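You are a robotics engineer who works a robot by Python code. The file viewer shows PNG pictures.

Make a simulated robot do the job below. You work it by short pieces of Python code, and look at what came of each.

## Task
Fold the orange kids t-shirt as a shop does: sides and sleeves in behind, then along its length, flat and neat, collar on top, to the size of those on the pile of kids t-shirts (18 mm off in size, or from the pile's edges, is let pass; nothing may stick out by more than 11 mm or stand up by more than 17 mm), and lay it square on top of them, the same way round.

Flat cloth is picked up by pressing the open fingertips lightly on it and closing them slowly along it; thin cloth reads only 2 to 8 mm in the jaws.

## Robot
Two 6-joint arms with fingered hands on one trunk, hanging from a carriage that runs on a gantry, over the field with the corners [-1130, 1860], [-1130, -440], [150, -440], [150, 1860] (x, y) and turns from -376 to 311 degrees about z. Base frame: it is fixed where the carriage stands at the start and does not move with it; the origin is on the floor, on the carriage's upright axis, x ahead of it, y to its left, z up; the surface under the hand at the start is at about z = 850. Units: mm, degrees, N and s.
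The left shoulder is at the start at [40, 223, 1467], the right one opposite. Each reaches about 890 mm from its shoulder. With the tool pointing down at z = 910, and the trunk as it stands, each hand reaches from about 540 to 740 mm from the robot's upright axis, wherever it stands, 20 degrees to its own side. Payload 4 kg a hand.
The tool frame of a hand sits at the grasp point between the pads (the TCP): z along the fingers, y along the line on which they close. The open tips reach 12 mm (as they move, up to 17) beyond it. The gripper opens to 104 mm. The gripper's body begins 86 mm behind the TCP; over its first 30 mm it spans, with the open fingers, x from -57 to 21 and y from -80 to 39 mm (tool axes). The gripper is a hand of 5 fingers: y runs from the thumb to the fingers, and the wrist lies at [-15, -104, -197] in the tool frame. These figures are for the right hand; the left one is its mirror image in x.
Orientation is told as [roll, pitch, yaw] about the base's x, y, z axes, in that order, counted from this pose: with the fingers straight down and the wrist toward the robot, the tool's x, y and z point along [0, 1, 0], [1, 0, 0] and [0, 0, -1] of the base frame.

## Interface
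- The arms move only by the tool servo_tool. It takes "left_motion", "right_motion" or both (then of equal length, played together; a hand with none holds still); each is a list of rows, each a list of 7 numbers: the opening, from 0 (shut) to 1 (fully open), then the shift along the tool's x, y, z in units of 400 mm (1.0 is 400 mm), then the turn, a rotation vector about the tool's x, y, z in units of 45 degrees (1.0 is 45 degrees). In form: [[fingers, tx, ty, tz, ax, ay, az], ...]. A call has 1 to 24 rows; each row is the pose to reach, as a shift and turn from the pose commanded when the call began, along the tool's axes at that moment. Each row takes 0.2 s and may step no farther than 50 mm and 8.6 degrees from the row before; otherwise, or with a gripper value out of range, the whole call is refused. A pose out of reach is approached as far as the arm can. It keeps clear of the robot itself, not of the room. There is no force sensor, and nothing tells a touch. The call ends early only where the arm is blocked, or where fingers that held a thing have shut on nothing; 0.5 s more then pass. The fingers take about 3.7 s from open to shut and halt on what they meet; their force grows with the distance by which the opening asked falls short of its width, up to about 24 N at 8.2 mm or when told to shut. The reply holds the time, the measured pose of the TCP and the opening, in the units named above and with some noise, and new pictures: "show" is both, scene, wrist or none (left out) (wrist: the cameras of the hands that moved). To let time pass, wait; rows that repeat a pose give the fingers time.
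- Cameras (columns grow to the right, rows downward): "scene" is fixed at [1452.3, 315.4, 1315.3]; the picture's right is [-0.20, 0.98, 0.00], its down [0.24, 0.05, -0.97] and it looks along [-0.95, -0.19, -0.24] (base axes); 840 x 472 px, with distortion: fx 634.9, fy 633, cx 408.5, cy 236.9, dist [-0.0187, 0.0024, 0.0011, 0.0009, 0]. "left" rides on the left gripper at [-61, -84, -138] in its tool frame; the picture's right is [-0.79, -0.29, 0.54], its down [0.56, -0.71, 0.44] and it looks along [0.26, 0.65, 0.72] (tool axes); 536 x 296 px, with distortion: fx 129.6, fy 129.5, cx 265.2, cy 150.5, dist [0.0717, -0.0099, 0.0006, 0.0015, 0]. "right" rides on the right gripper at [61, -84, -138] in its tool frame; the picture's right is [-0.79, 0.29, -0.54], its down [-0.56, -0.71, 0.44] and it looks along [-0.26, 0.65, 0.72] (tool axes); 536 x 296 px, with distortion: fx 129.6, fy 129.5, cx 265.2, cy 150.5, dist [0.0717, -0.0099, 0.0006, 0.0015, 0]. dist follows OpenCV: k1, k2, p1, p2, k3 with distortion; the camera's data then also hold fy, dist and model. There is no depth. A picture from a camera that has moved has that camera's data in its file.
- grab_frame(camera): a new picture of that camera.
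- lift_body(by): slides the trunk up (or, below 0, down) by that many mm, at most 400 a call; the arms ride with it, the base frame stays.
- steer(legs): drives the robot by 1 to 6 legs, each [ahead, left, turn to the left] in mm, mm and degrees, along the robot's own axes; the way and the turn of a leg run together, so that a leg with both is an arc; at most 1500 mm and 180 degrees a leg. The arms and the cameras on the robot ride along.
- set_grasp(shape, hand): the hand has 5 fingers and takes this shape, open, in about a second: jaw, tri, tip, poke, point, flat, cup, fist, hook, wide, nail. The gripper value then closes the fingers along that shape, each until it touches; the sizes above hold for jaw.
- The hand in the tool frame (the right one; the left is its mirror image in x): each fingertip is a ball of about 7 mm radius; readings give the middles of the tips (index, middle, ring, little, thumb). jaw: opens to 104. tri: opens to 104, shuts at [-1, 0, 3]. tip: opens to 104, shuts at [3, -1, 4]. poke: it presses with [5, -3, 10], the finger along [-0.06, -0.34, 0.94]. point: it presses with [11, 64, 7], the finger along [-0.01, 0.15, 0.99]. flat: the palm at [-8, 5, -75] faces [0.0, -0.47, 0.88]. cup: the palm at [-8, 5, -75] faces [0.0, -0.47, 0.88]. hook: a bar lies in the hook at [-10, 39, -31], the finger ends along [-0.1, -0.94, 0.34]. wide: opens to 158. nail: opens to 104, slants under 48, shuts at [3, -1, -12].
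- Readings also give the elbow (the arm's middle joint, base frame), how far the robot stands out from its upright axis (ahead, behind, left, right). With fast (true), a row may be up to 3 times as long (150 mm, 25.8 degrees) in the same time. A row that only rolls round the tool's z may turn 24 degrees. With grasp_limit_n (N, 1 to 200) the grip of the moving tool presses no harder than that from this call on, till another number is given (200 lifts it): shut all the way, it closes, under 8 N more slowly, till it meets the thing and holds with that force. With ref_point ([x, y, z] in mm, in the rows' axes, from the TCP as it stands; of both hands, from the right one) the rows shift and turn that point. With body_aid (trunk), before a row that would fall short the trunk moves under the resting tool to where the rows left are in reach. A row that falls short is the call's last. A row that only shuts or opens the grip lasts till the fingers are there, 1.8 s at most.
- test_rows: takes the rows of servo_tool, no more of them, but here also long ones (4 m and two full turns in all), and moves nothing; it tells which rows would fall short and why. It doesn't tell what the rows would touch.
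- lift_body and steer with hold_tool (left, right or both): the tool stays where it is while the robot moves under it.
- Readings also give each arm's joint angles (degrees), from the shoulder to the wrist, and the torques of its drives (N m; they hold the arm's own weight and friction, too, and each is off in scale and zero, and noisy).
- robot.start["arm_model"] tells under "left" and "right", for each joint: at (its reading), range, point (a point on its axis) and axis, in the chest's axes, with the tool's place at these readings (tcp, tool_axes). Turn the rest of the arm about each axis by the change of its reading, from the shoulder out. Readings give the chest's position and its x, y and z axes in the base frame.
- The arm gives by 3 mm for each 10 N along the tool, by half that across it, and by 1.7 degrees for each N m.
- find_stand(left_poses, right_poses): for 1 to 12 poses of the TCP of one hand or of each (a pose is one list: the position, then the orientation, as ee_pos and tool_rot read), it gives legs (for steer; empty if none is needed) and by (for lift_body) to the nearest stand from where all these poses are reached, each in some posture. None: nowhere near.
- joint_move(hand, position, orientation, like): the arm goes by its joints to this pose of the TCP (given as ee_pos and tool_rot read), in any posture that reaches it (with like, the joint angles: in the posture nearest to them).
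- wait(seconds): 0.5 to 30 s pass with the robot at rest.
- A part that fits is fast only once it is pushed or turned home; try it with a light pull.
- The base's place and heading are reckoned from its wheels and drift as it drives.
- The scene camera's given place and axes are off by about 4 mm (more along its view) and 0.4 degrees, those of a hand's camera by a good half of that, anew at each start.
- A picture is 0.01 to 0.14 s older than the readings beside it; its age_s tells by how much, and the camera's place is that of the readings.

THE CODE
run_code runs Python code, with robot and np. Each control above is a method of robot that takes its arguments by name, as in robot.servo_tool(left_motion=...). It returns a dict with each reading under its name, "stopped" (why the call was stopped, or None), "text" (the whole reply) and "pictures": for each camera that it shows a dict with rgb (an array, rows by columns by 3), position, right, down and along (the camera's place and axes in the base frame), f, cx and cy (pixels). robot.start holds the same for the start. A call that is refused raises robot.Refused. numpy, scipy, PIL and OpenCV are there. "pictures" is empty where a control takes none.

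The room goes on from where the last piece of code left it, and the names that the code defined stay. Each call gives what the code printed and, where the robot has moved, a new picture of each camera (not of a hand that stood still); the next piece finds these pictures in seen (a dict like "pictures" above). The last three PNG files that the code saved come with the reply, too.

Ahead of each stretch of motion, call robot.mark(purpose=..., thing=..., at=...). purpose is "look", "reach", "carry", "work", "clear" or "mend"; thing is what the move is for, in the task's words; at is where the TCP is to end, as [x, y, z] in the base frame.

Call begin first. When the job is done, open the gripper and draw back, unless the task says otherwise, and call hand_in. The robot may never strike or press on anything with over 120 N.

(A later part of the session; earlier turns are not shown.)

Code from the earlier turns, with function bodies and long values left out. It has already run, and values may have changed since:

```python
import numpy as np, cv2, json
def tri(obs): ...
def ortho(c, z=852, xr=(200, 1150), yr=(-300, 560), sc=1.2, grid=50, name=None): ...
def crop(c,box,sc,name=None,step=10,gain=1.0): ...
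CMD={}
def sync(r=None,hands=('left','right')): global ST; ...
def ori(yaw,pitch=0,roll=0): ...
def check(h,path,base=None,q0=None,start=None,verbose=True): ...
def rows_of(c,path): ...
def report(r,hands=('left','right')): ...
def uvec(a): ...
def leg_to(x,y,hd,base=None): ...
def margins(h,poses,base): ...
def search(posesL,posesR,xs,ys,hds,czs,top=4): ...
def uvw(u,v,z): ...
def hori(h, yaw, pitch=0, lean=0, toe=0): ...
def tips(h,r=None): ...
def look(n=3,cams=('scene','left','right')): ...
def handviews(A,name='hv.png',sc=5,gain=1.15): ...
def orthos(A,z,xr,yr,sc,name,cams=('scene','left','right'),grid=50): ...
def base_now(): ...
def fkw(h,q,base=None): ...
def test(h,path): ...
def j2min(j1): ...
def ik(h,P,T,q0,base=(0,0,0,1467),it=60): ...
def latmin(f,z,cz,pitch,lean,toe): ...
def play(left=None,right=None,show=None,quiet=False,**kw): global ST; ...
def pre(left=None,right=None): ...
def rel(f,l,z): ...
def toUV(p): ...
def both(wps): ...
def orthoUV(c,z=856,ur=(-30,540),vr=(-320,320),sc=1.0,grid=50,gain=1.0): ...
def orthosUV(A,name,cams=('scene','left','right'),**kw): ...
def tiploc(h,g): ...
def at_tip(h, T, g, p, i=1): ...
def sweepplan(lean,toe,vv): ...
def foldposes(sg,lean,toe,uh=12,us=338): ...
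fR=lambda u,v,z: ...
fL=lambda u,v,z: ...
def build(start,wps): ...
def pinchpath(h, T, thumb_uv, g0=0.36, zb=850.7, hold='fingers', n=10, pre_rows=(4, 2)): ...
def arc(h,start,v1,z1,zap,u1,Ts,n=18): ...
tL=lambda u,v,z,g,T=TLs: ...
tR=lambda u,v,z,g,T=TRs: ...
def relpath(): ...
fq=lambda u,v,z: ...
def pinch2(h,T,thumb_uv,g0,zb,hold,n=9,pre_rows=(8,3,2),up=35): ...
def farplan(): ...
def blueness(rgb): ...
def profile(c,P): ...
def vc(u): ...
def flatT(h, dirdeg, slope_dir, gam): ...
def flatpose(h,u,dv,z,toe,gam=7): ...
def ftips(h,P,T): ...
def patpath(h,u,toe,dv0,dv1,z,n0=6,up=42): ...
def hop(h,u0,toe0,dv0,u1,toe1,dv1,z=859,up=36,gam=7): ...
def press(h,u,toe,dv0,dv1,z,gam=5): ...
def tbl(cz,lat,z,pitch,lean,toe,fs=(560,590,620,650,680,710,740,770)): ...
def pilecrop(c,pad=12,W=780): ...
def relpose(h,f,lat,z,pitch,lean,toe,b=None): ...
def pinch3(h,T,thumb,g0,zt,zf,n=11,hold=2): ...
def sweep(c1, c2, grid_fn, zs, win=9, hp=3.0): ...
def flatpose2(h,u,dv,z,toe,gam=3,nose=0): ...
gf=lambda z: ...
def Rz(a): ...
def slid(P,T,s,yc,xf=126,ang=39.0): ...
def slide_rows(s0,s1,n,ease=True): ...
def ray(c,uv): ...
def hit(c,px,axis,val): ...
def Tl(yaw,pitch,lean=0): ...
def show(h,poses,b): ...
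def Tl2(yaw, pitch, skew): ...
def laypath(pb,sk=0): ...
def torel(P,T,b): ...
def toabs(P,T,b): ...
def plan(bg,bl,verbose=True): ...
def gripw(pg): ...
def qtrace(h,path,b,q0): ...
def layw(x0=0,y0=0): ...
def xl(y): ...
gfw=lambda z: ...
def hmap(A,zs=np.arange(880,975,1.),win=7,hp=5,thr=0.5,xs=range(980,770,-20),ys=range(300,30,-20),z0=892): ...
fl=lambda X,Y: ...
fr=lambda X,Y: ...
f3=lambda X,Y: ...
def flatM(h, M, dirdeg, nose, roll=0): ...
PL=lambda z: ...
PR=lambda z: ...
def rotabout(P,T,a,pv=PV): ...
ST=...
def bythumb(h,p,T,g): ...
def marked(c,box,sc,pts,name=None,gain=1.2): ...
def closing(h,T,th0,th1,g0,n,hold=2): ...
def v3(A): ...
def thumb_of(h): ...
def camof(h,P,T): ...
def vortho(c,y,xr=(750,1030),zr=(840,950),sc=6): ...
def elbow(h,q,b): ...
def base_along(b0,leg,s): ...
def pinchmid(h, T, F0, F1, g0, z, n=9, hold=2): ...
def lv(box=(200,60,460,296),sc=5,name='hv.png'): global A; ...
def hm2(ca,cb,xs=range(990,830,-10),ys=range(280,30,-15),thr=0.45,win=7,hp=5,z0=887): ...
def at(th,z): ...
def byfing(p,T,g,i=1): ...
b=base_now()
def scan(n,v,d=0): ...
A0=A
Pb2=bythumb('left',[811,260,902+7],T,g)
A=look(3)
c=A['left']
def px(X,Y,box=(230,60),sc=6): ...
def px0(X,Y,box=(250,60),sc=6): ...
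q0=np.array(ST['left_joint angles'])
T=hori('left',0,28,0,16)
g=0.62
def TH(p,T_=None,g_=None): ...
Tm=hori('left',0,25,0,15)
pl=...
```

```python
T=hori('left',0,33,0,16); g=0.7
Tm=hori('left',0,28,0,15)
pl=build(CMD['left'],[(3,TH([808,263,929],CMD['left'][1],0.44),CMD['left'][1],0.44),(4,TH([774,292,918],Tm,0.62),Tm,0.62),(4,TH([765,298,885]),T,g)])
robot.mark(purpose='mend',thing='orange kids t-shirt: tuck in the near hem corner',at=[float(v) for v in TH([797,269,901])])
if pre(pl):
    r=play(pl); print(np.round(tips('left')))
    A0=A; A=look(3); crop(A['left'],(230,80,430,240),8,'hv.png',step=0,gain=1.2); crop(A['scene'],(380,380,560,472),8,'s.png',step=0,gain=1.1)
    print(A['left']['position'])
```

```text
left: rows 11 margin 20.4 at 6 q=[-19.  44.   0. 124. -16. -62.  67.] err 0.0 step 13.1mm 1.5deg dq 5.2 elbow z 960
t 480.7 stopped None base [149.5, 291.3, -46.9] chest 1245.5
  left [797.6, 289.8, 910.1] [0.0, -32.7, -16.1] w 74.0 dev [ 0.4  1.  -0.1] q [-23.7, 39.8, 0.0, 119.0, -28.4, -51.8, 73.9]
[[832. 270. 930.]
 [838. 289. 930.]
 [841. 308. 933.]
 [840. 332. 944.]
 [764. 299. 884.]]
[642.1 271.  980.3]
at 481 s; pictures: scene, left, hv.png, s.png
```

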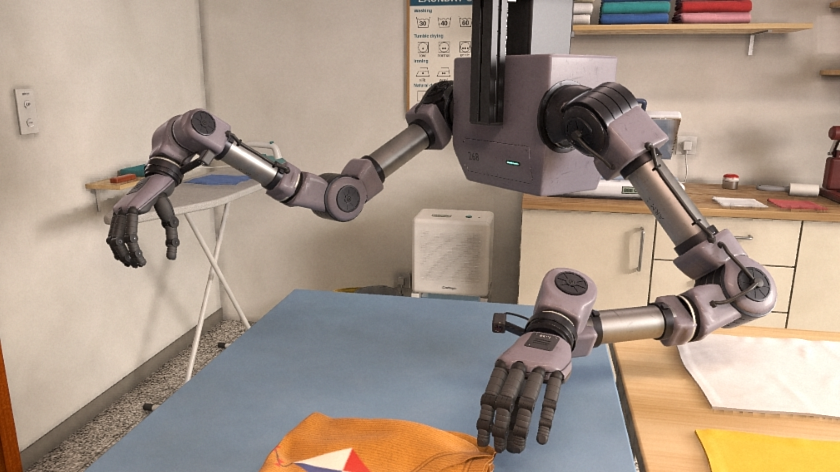

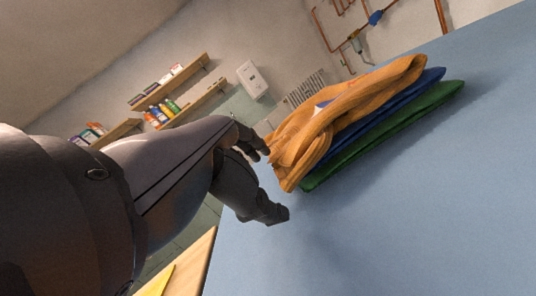

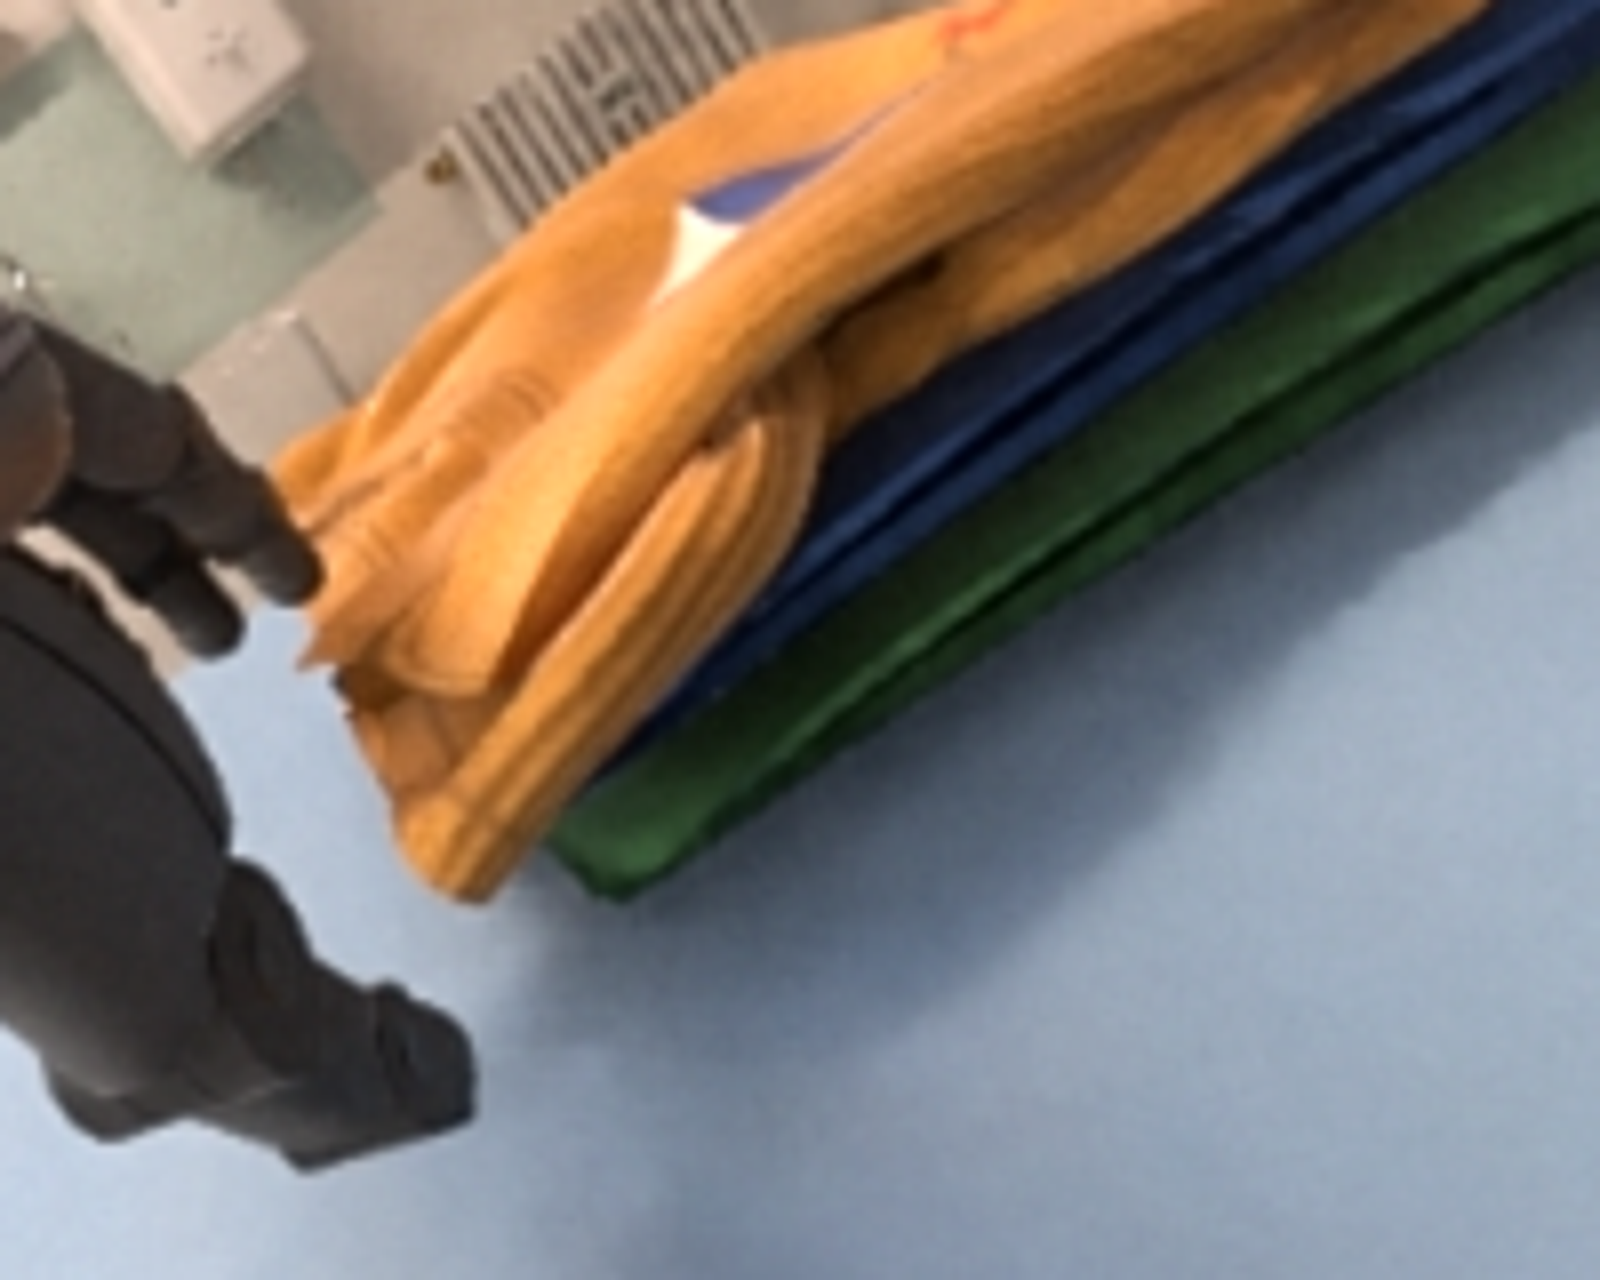

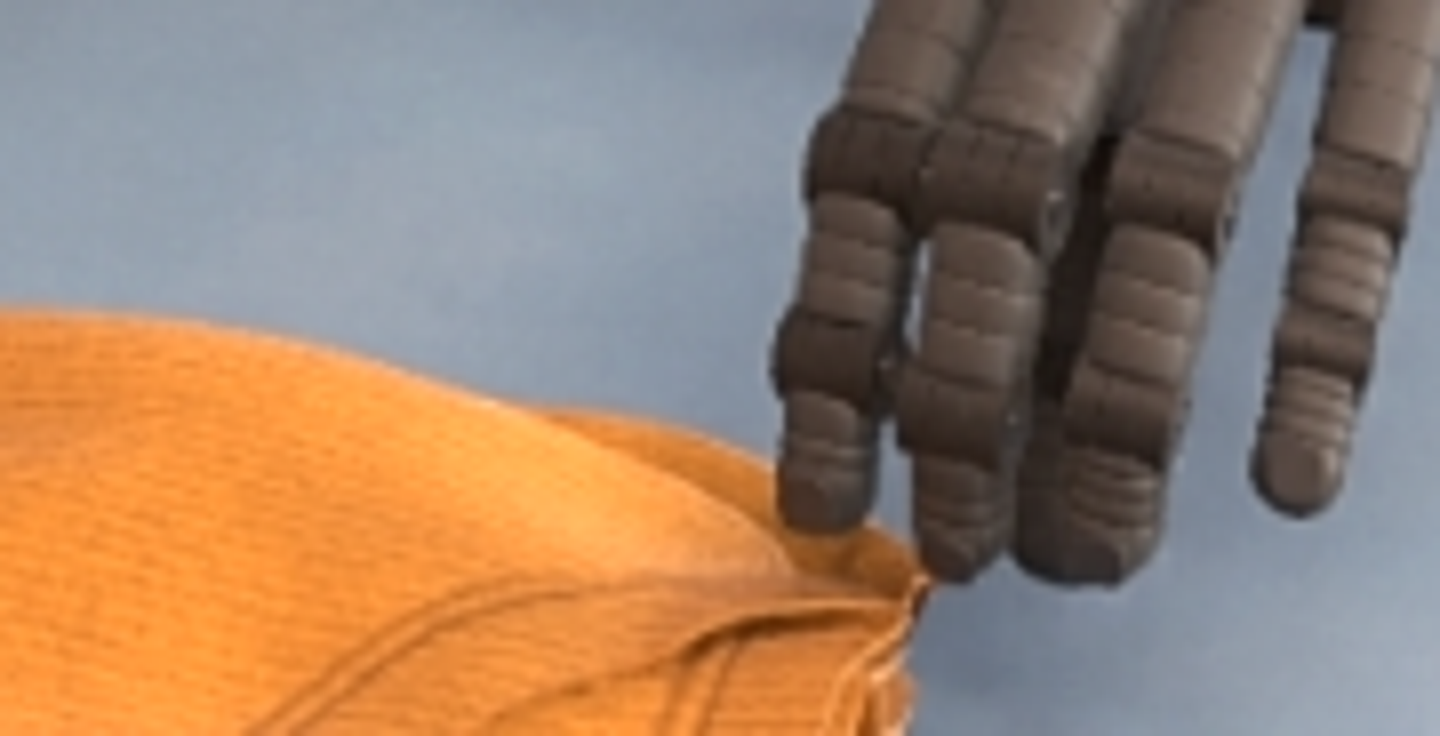

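```python
def p8(X,Y): return (230+X/8-.5,80+Y/8-.5)
def ps(X,Y): return (380+X/8-.5,380+Y/8-.5)
print('corner low',tri([(A['left'],p8(478,903)),(A0['left'],px(316,1098))]))
print('corner top',tri([(A['left'],p8(395,830)),(A0['left'],px(255,1030))]))
print('corner top sc',tri([(A['left'],p8(395,830)),(A['scene'],ps(922,572))]))
print('collar',tri([(A['left'],p8(298,668)),(A['scene'],ps(893,603))]))
for nm,(X,Y) in dict(sh=(478,692),green=(622,903),lipo=(690,660),lip2=(795,525),liptop=(660,500)).items():
    print(nm,[np.round(hit(A['left'],p8(X,Y),2,z)[:2]).tolist() for z in (860,885,890,895,900,905,910,915)])
```

```text
corner low (array([784.55018359, 280.36211197, 882.65931497]), [1.6067911709663256, 1.6067911709665519])
corner top (array([792.64886327, 282.5313952 , 895.77618954]), [0.40369625453961827, 0.4036962545396161])
corner top sc (array([793.26599794, 283.54200075, 895.12262879]), [1.266453926706494, 1.2664539267065393])
collar (array([830.48279837, 280.90250588, 913.59660597]), [1.8579700323898063, 1.8579700323897148])
sh [[882.0, 250.0], [832.0, 255.0], [822.0, 256.0], [812.0, 256.0], [802.0, 257.0], [792.0, 258.0], [782.0, 259.0], [772.0, 260.0]]
green [[791.0, 261.0], [760.0, 263.0], [754.0, 264.0], [748.0, 264.0], [741.0, 264.0], [735.0, 265.0], [729.0, 265.0], [723.0, 266.0]]
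lipo [[833.0, 216.0], [793.0, 228.0], [786.0, 230.0], [778.0, 232.0], [770.0, 234.0], [762.0, 237.0], [754.0, 239.0], [746.0, 241.0]]
lip2 [[848.0, 176.0], [806.0, 196.0], [797.0, 200.0], [788.0, 204.0], [780.0, 208.0], [771.0, 212.0], [763.0, 216.0], [754.0, 220.0]]
liptop [[902.0, 178.0], [848.0, 197.0], [837.0, 201.0], [826.0, 205.0], [815.0, 209.0], [805.0, 213.0], [794.0, 217.0], [783.0, 221.0]]
at 481 s; pictures: none, as the robot has not moved
```

```python
pl=build(CMD['left'],[(3,TH([780,289,884]),T,g),(4,TH([791,277,891]),T,g),(3,TH([798,269,899]),T,g)])
r=play(pl); print(np.round(tips('left')))
A0=A; A=look(3); crop(A['left'],(230,100,430,260),8,'hv.png',step=0,gain=1.2); crop(A['scene'],(380,380,560,472),8,'s.png',step=0,gain=1.1);
```

```text
t 483.2 stopped None base [149.5, 291.3, -46.9] chest 1245.5
  left [830.5, 260.1, 924.4] [0.2, -33.1, -16.2] w 74.0 dev [0.3 0.3 0.2] q [-12.5, 34.2, 0.0, 115.0, -23.2, -52.5, 61.5]
[[865. 240. 944.]
 [870. 259. 945.]
 [874. 279. 947.]
 [872. 302. 959.]
 [797. 270. 898.]]
at 483 s; pictures: scene, left, hv.png, s.png
```

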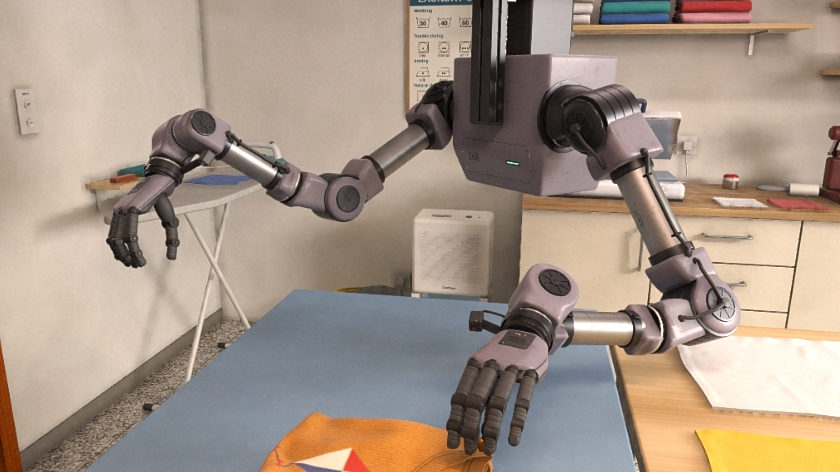

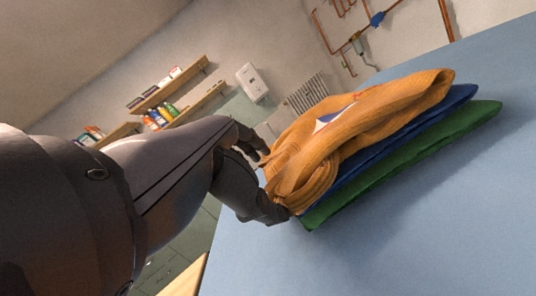

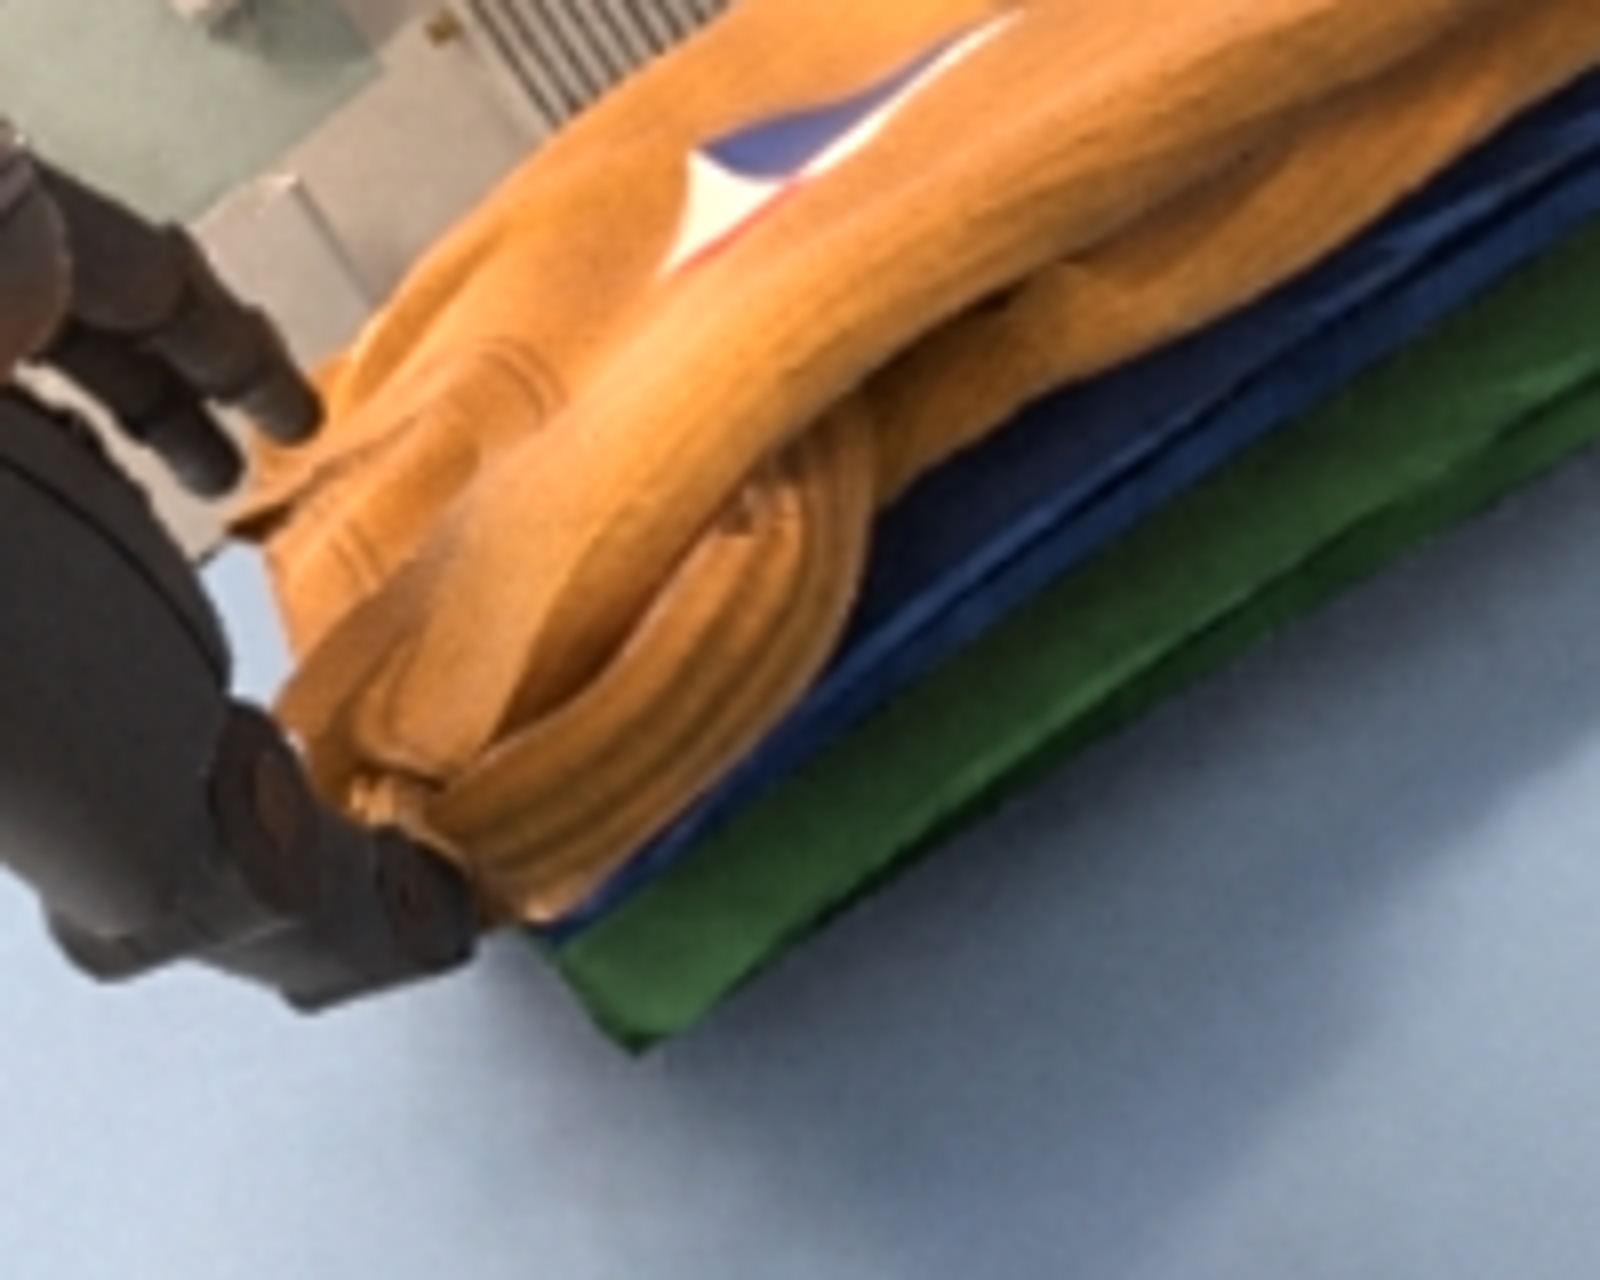

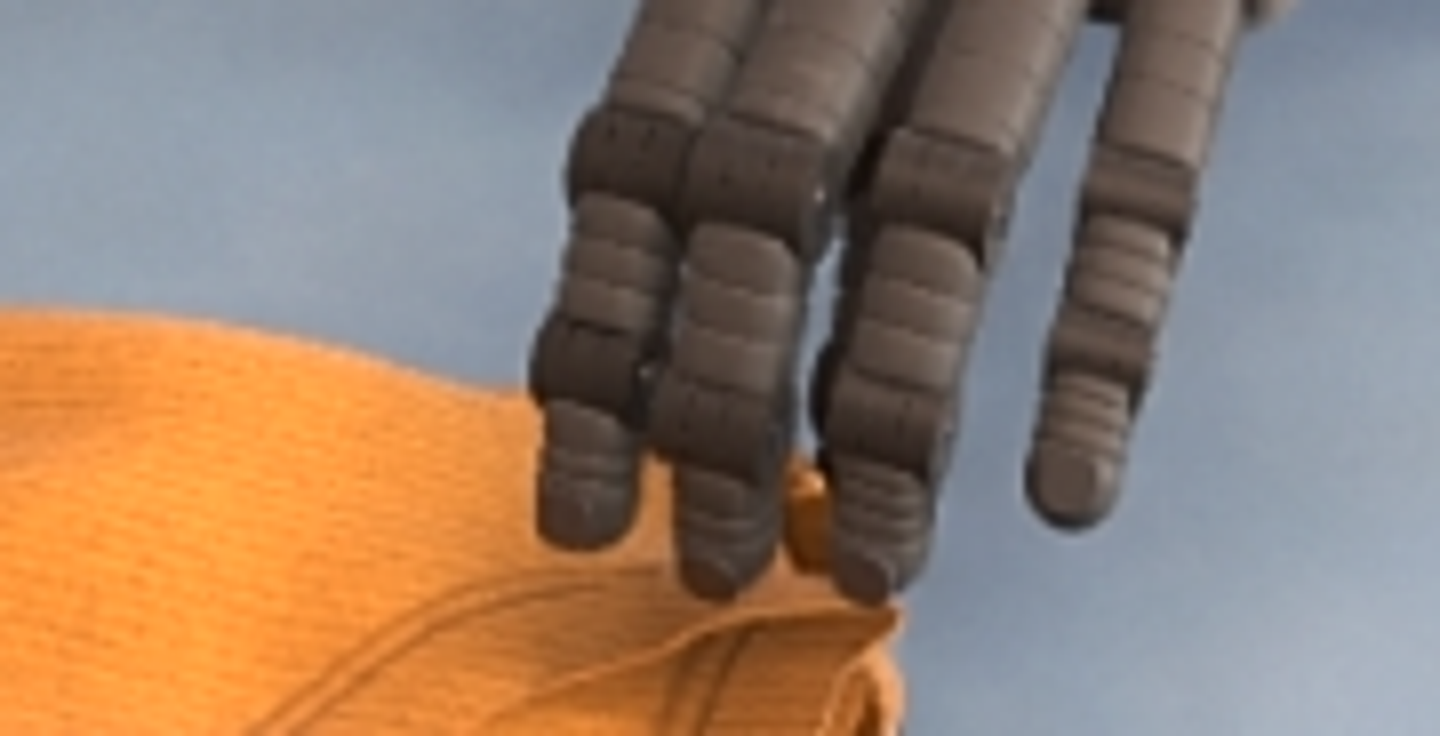

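```python
Pv=np.array([895,285,1020.]); Tv=hori('left',0,8,0,12)
pl=build(CMD['left'],[(3,TH([784,282,902]),T,g),(4,TH([780,290,945]),T,g),(7,Pv,Tv,0.7)])
robot.mark(purpose='mend',thing='orange kids t-shirt: rise clear before flattening it',at=[float(v) for v in Pv])
if pre(pl):
    r=play(pl)
    A0=A; A=look(3)
    crop(A['scene'],(240,370,540,472),5,'s.png',step=0,gain=1.1)
    crop(A['left'],(280,170,480,296),8,'hv.png',step=0,gain=1.15)
    ortho(A['left'],z=908,xr=(750,1020),yr=(0,320),sc=4,grid=25,name='o.png')
    print(A['left']['position'])
```

```text
left: rows 14 margin 17.5 at 7 q=[-19.  54.   0. 127. -12. -65.  74.] err 0.0 step 18.2mm 3.6deg dq 8.3 elbow z 964
t 486.5 stopped None base [149.5, 291.3, -46.9] chest 1245.5
  left [895.0, 285.3, 1020.6] [-0.3, -8.0, -12.0] w 74.0 dev [0.  0.3 0.6] q [13.0, 53.3, 0.0, 111.6, 24.7, -85.5, 47.5]
[ 783.3  247.1 1145. ]
at 486 s; pictures: scene, left, s.png, hv.png, o.png
```

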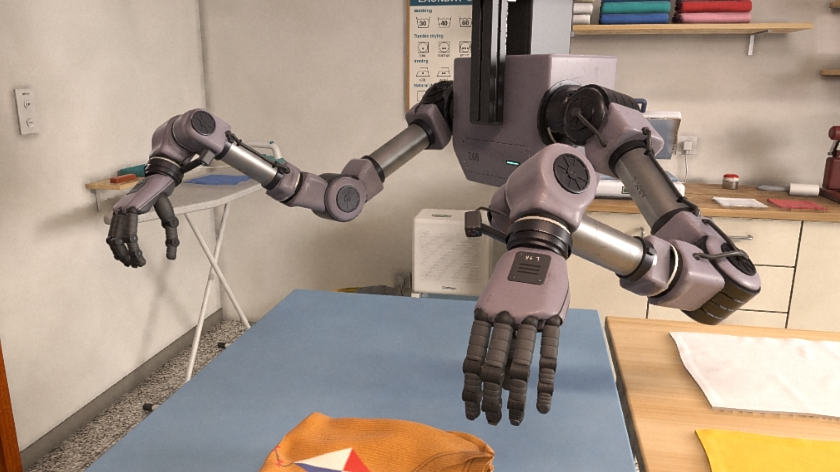

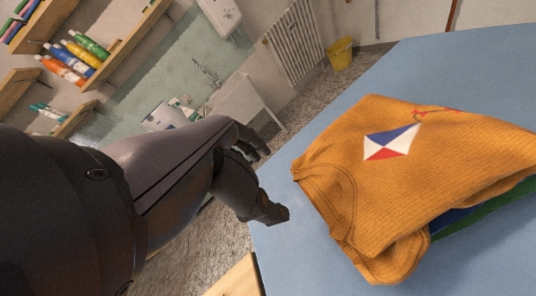

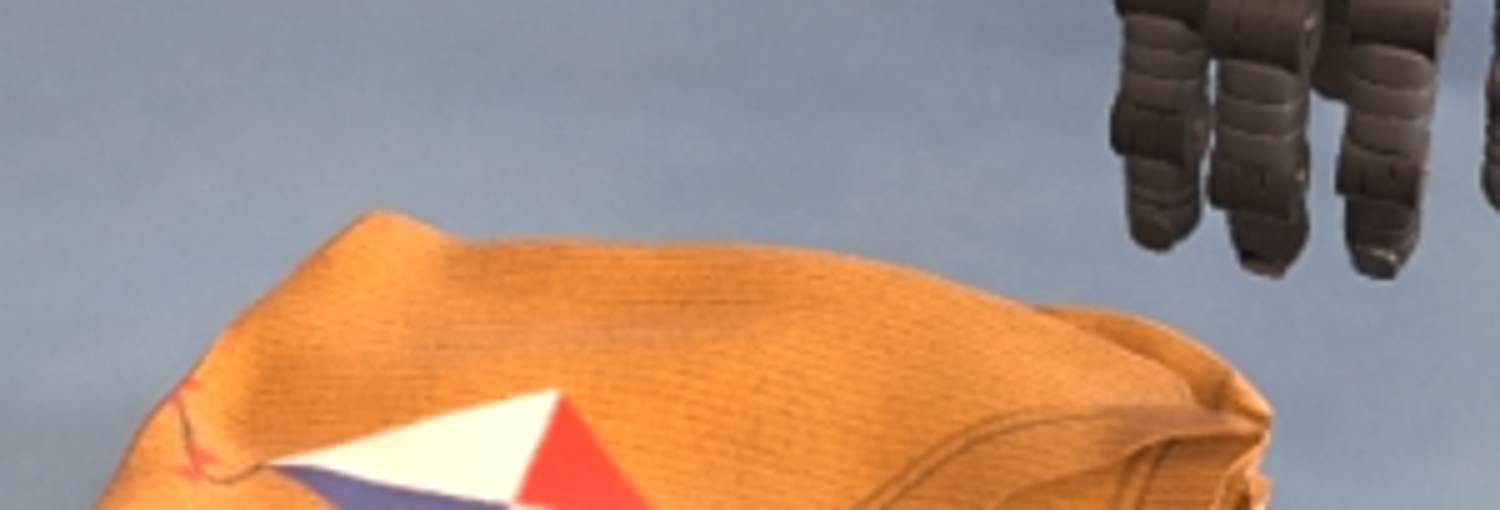

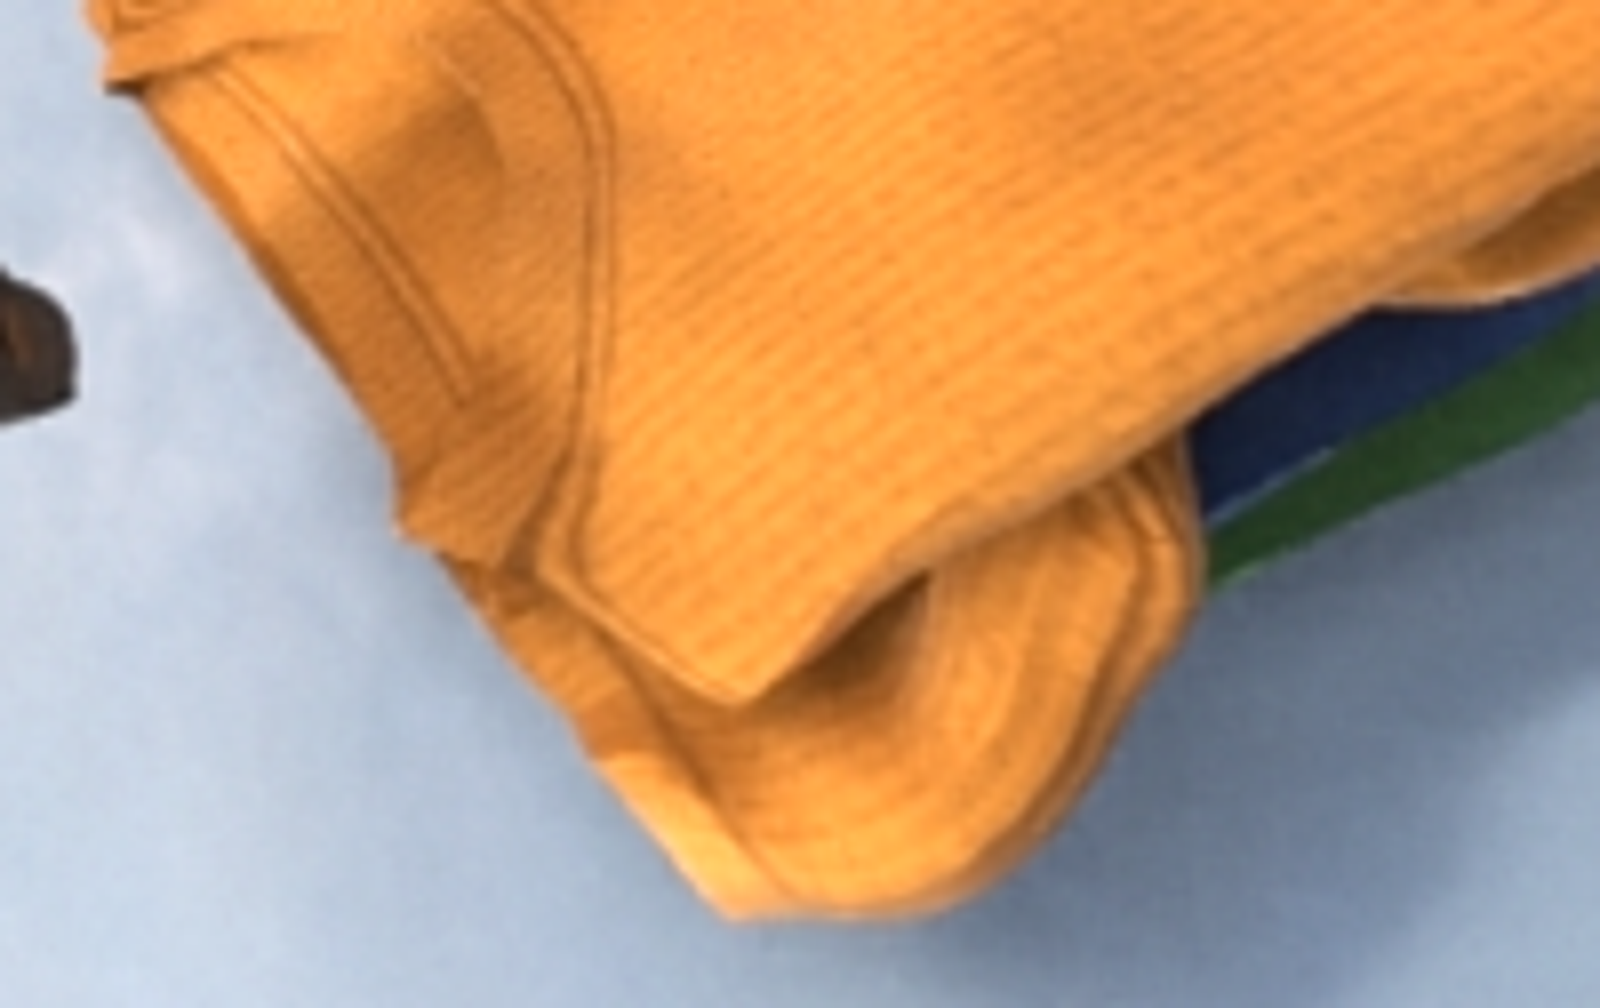

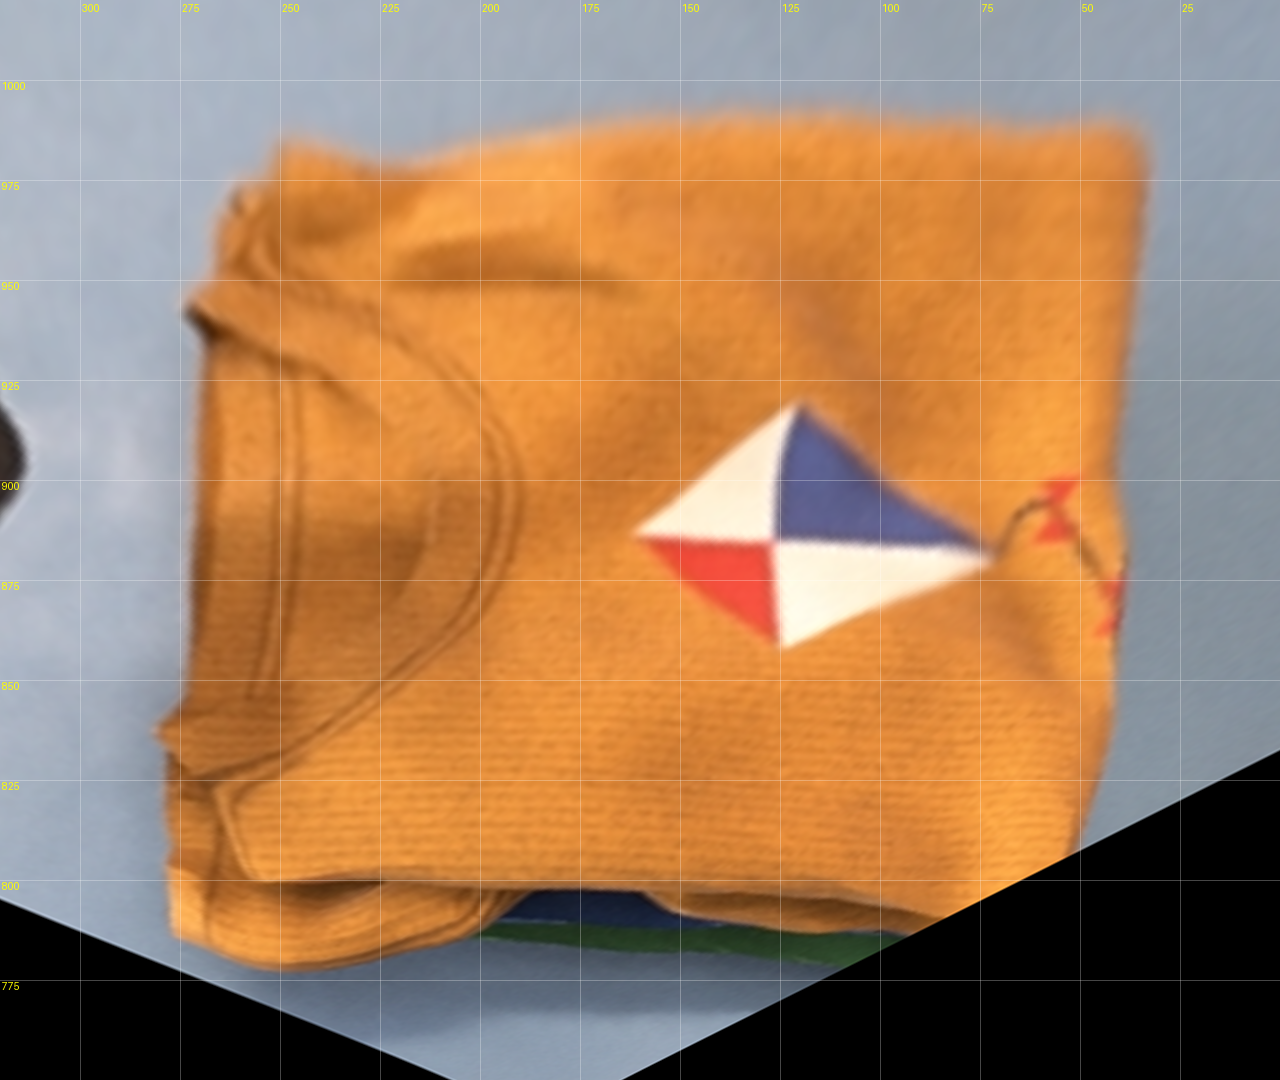

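```python
def pl8(X,Y): return (280+X/8-.5,170+Y/8-.5)
def ps5(X,Y): return (240+X/5-.5,370+Y/5-.5)
print('corner',tri([(A['left'],pl8(728,915)),(A['scene'],ps5(1272,412))]))
print('shoulder',tri([(A['left'],pl8(738,705)),(A['scene'],ps5(1190,392))]))
print('collar',tri([(A['left'],pl8(400,528)),(A['scene'],ps5(1262,430))]))
for X,Y in ((1050,306),(1100,308),(1150,320),(1200,347),(1235,375)):
    print([np.round(hit(A['scene'],ps5(X,Y),0,x)[1:]).tolist() for x in (780,785,790)])
for X,Y in ((380,210),(450,238),(600,240),(750,245),(900,265),(1000,292),(1100,335),(1170,370)):
    print('edge',[np.round(hit(A['scene'],ps5(X,Y),0,x)[1:]).tolist() for x in (790,800,810)])
q0=np.array(ST['left_joint angles'])
Tf=hori('left',0,10,12,12); gf=0.7
for p in ([764,249,895],[790,246,901],[811,244,902]):
    P_=byfing(p,Tf,gf); q,e,mg=ik('left',P_,Tf,q0,b); print(np.round(P_),np.round(q),round(e,2),round(mg,1),np.round(elbow('left',q,b)),np.round(P_+tiploc('left',gf)@Tf.T).tolist())
```

```text
corner (array([786.13321431, 281.00819549, 888.83605132]), [2.5464243644014504, 2.5464243644014997])
shoulder (array([799.89849978, 260.91975359, 900.56883367]), [4.375629793363799, 4.375629793363828])
collar (array([835.49939098, 281.60129144, 915.77587248]), [2.3021998138441373, 2.302199813844103])
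[[230.0, 907.0], [231.0, 910.0], [231.0, 913.0]]
[[242.0, 908.0], [242.0, 911.0], [243.0, 914.0]]
[[254.0, 906.0], [254.0, 909.0], [255.0, 912.0]]
[[266.0, 901.0], [266.0, 904.0], [267.0, 907.0]]
[[274.0, 894.0], [275.0, 897.0], [275.0, 900.0]]
edge [[66.0, 920.0], [70.0, 926.0], [74.0, 932.0]]
edge [[84.0, 914.0], [88.0, 920.0], [91.0, 926.0]]
edge [[122.0, 918.0], [125.0, 924.0], [128.0, 930.0]]
edge [[159.0, 921.0], [161.0, 927.0], [164.0, 933.0]]
edge [[195.0, 920.0], [197.0, 926.0], [199.0, 932.0]]
edge [[219.0, 916.0], [221.0, 922.0], [222.0, 928.0]]
edge [[243.0, 907.0], [244.0, 913.0], [245.0, 919.0]]
edge [[260.0, 900.0], [261.0, 906.0], [261.0, 912.0]]
[720. 249. 893.] [-17.  31.   0. 131.  -1. -73.  59.] 0.01 12.6 [428. 576. 955.] [[759.0, 231.0, 898.0], [764.0, 249.0, 895.0], [769.0, 269.0, 894.0], [770.0, 293.0, 902.0], [680.0, 257.0, 883.0]]
[746. 246. 899.] [-14.  35.   0. 128.   3. -72.  60.] 0.0 15.6 [455. 577. 966.] [[785.0, 228.0, 904.0], [790.0, 246.0, 901.0], [795.0, 266.0, 900.0], [796.0, 290.0, 908.0], [706.0, 254.0, 889.0]]
[767. 244. 900.] [-12.  37.   0. 125.   5. -71.  60.] 0.0 18.8 [472. 574. 972.] [[806.0, 226.0, 905.0], [811.0, 244.0, 902.0], [816.0, 264.0, 901.0], [817.0, 288.0, 909.0], [727.0, 252.0, 890.0]]
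at 486 s; pictures: none, as the robot has not moved
```

```python
def FP(p): return byfing(p,Tf,gf)
robot.mark(purpose='mend',thing='orange kids t-shirt: fold the loose hem edge in',at=[float(v) for v in FP([809,244,902])])
pl=build(CMD['left'],[(8,FP([768,252,950]),Tf,gf),(5,FP([763,249,894]),Tf,gf)])
pl+=build(list(pl[-1]),[(3,FP([778,247,896]),Tf,gf),(3,FP([792,246,902]),Tf,gf),(4,FP([809,244,902]),Tf,gf)])
if pre(pl):
    r=play(pl); print(np.round(tips('left')))
    A0=A; A=look(3); crop(A['left'],(220,90,380,210),10,'hv.png',step=0,gain=1.25); crop(A['scene'],(380,380,560,472),8,'s.png',step=0,gain=1.1); print(A['left']['position'])
```

```text
left: rows 23 margin 6.0 at 6 q=[-15.  47.   0. 138.   9. -82.  69.] err 0.0 step 30.6mm 1.5deg dq 7.6 elbow z 955
t 491.3 stopped None base [149.5, 291.3, -46.9] chest 1245.5
  left [765.3, 245.1, 900.9] [-11.8, -9.9, -12.1] w 74.0 dev [0.5 1.  0.8] q [-11.9, 37.7, 0.0, 125.6, 5.3, -71.0, 60.6]
[[805. 226. 906.]
 [810. 245. 902.]
 [814. 265. 902.]
 [818. 289. 911.]
 [724. 253. 890.]]
[ 653.9  236.5 1031. ]
at 491 s; pictures: scene, left, hv.png, s.png
```

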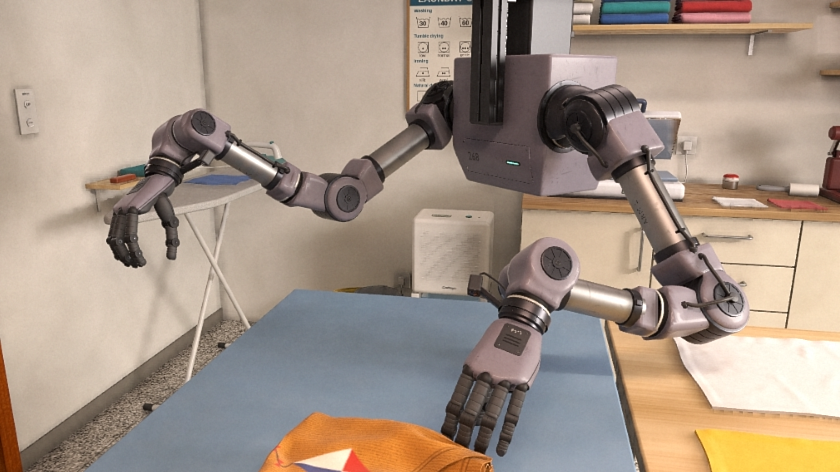

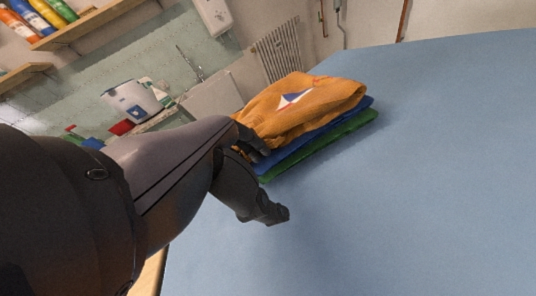

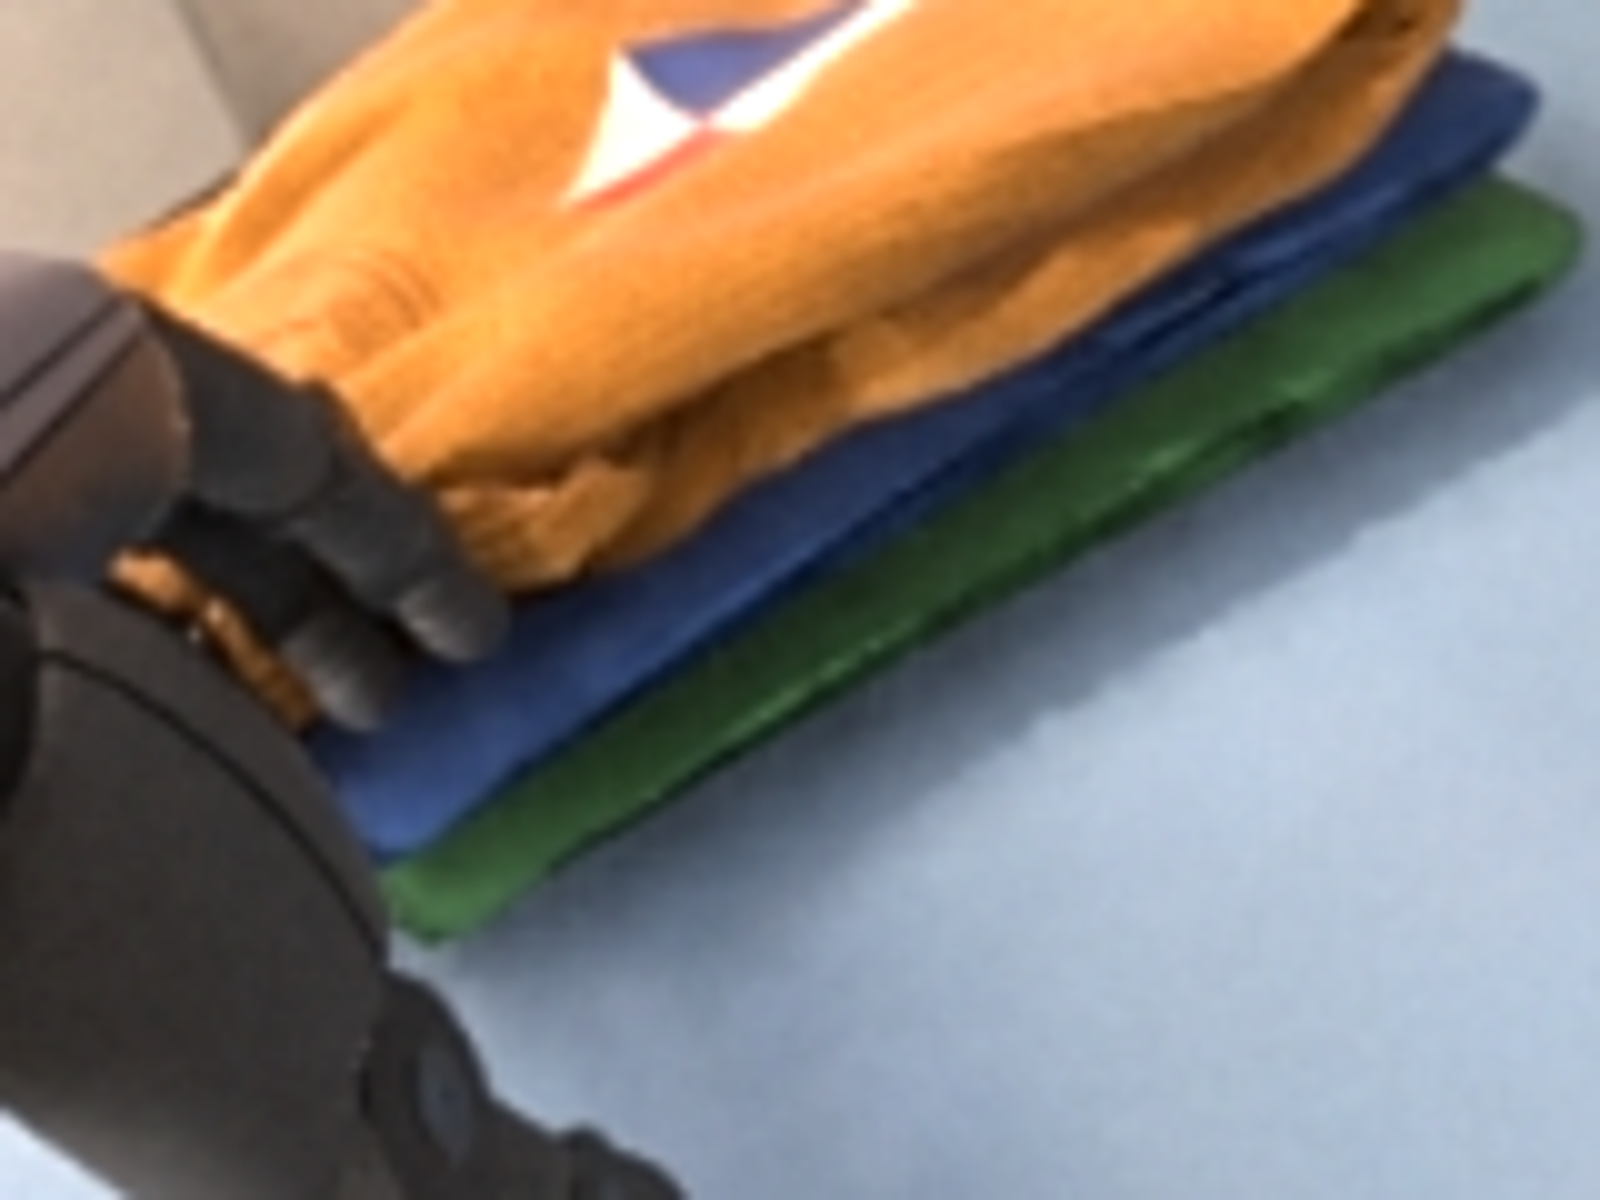

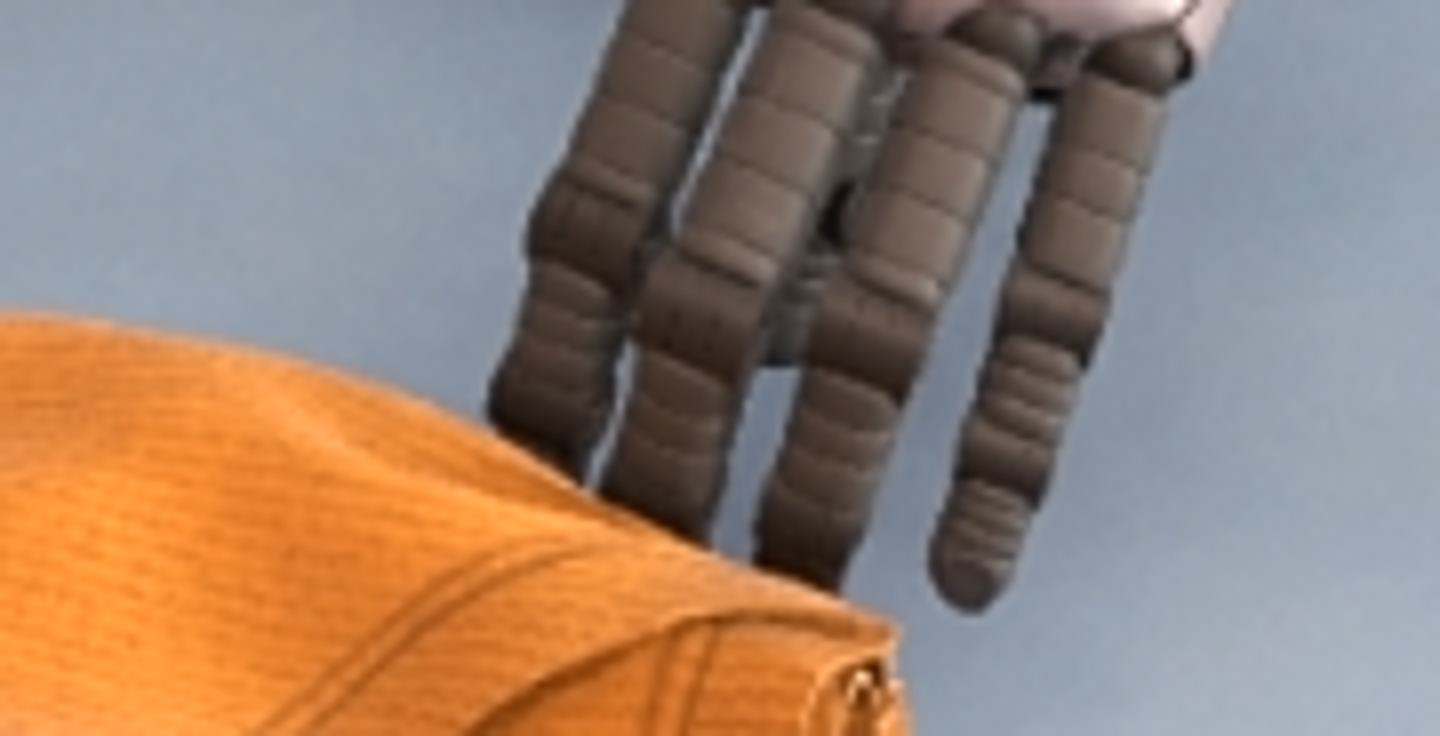

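```python
pl=build(CMD['left'],[(6,FP([776,246,904]),Tf,gf)])
r=play(pl)
A0=A; A=look(3); crop(A['left'],(220,80,380,200),10,'hv.png',step=0,gain=1.25); crop(A['scene'],(380,380,560,472),8,'s.png',step=0,gain=1.1); print(A['left']['position'])
```

```text
t 493.0 stopped None base [149.5, 291.3, -46.9] chest 1245.5
  left [732.2, 247.0, 902.3] [-11.8, -9.8, -12.0] w 74.0 dev [0.4 0.9 0.2] q [-15.2, 34.0, 0.0, 130.8, 1.5, -73.7, 60.0]
[ 621.1  238.4 1032.4]
at 493 s; pictures: scene, left, hv.png, s.png
```

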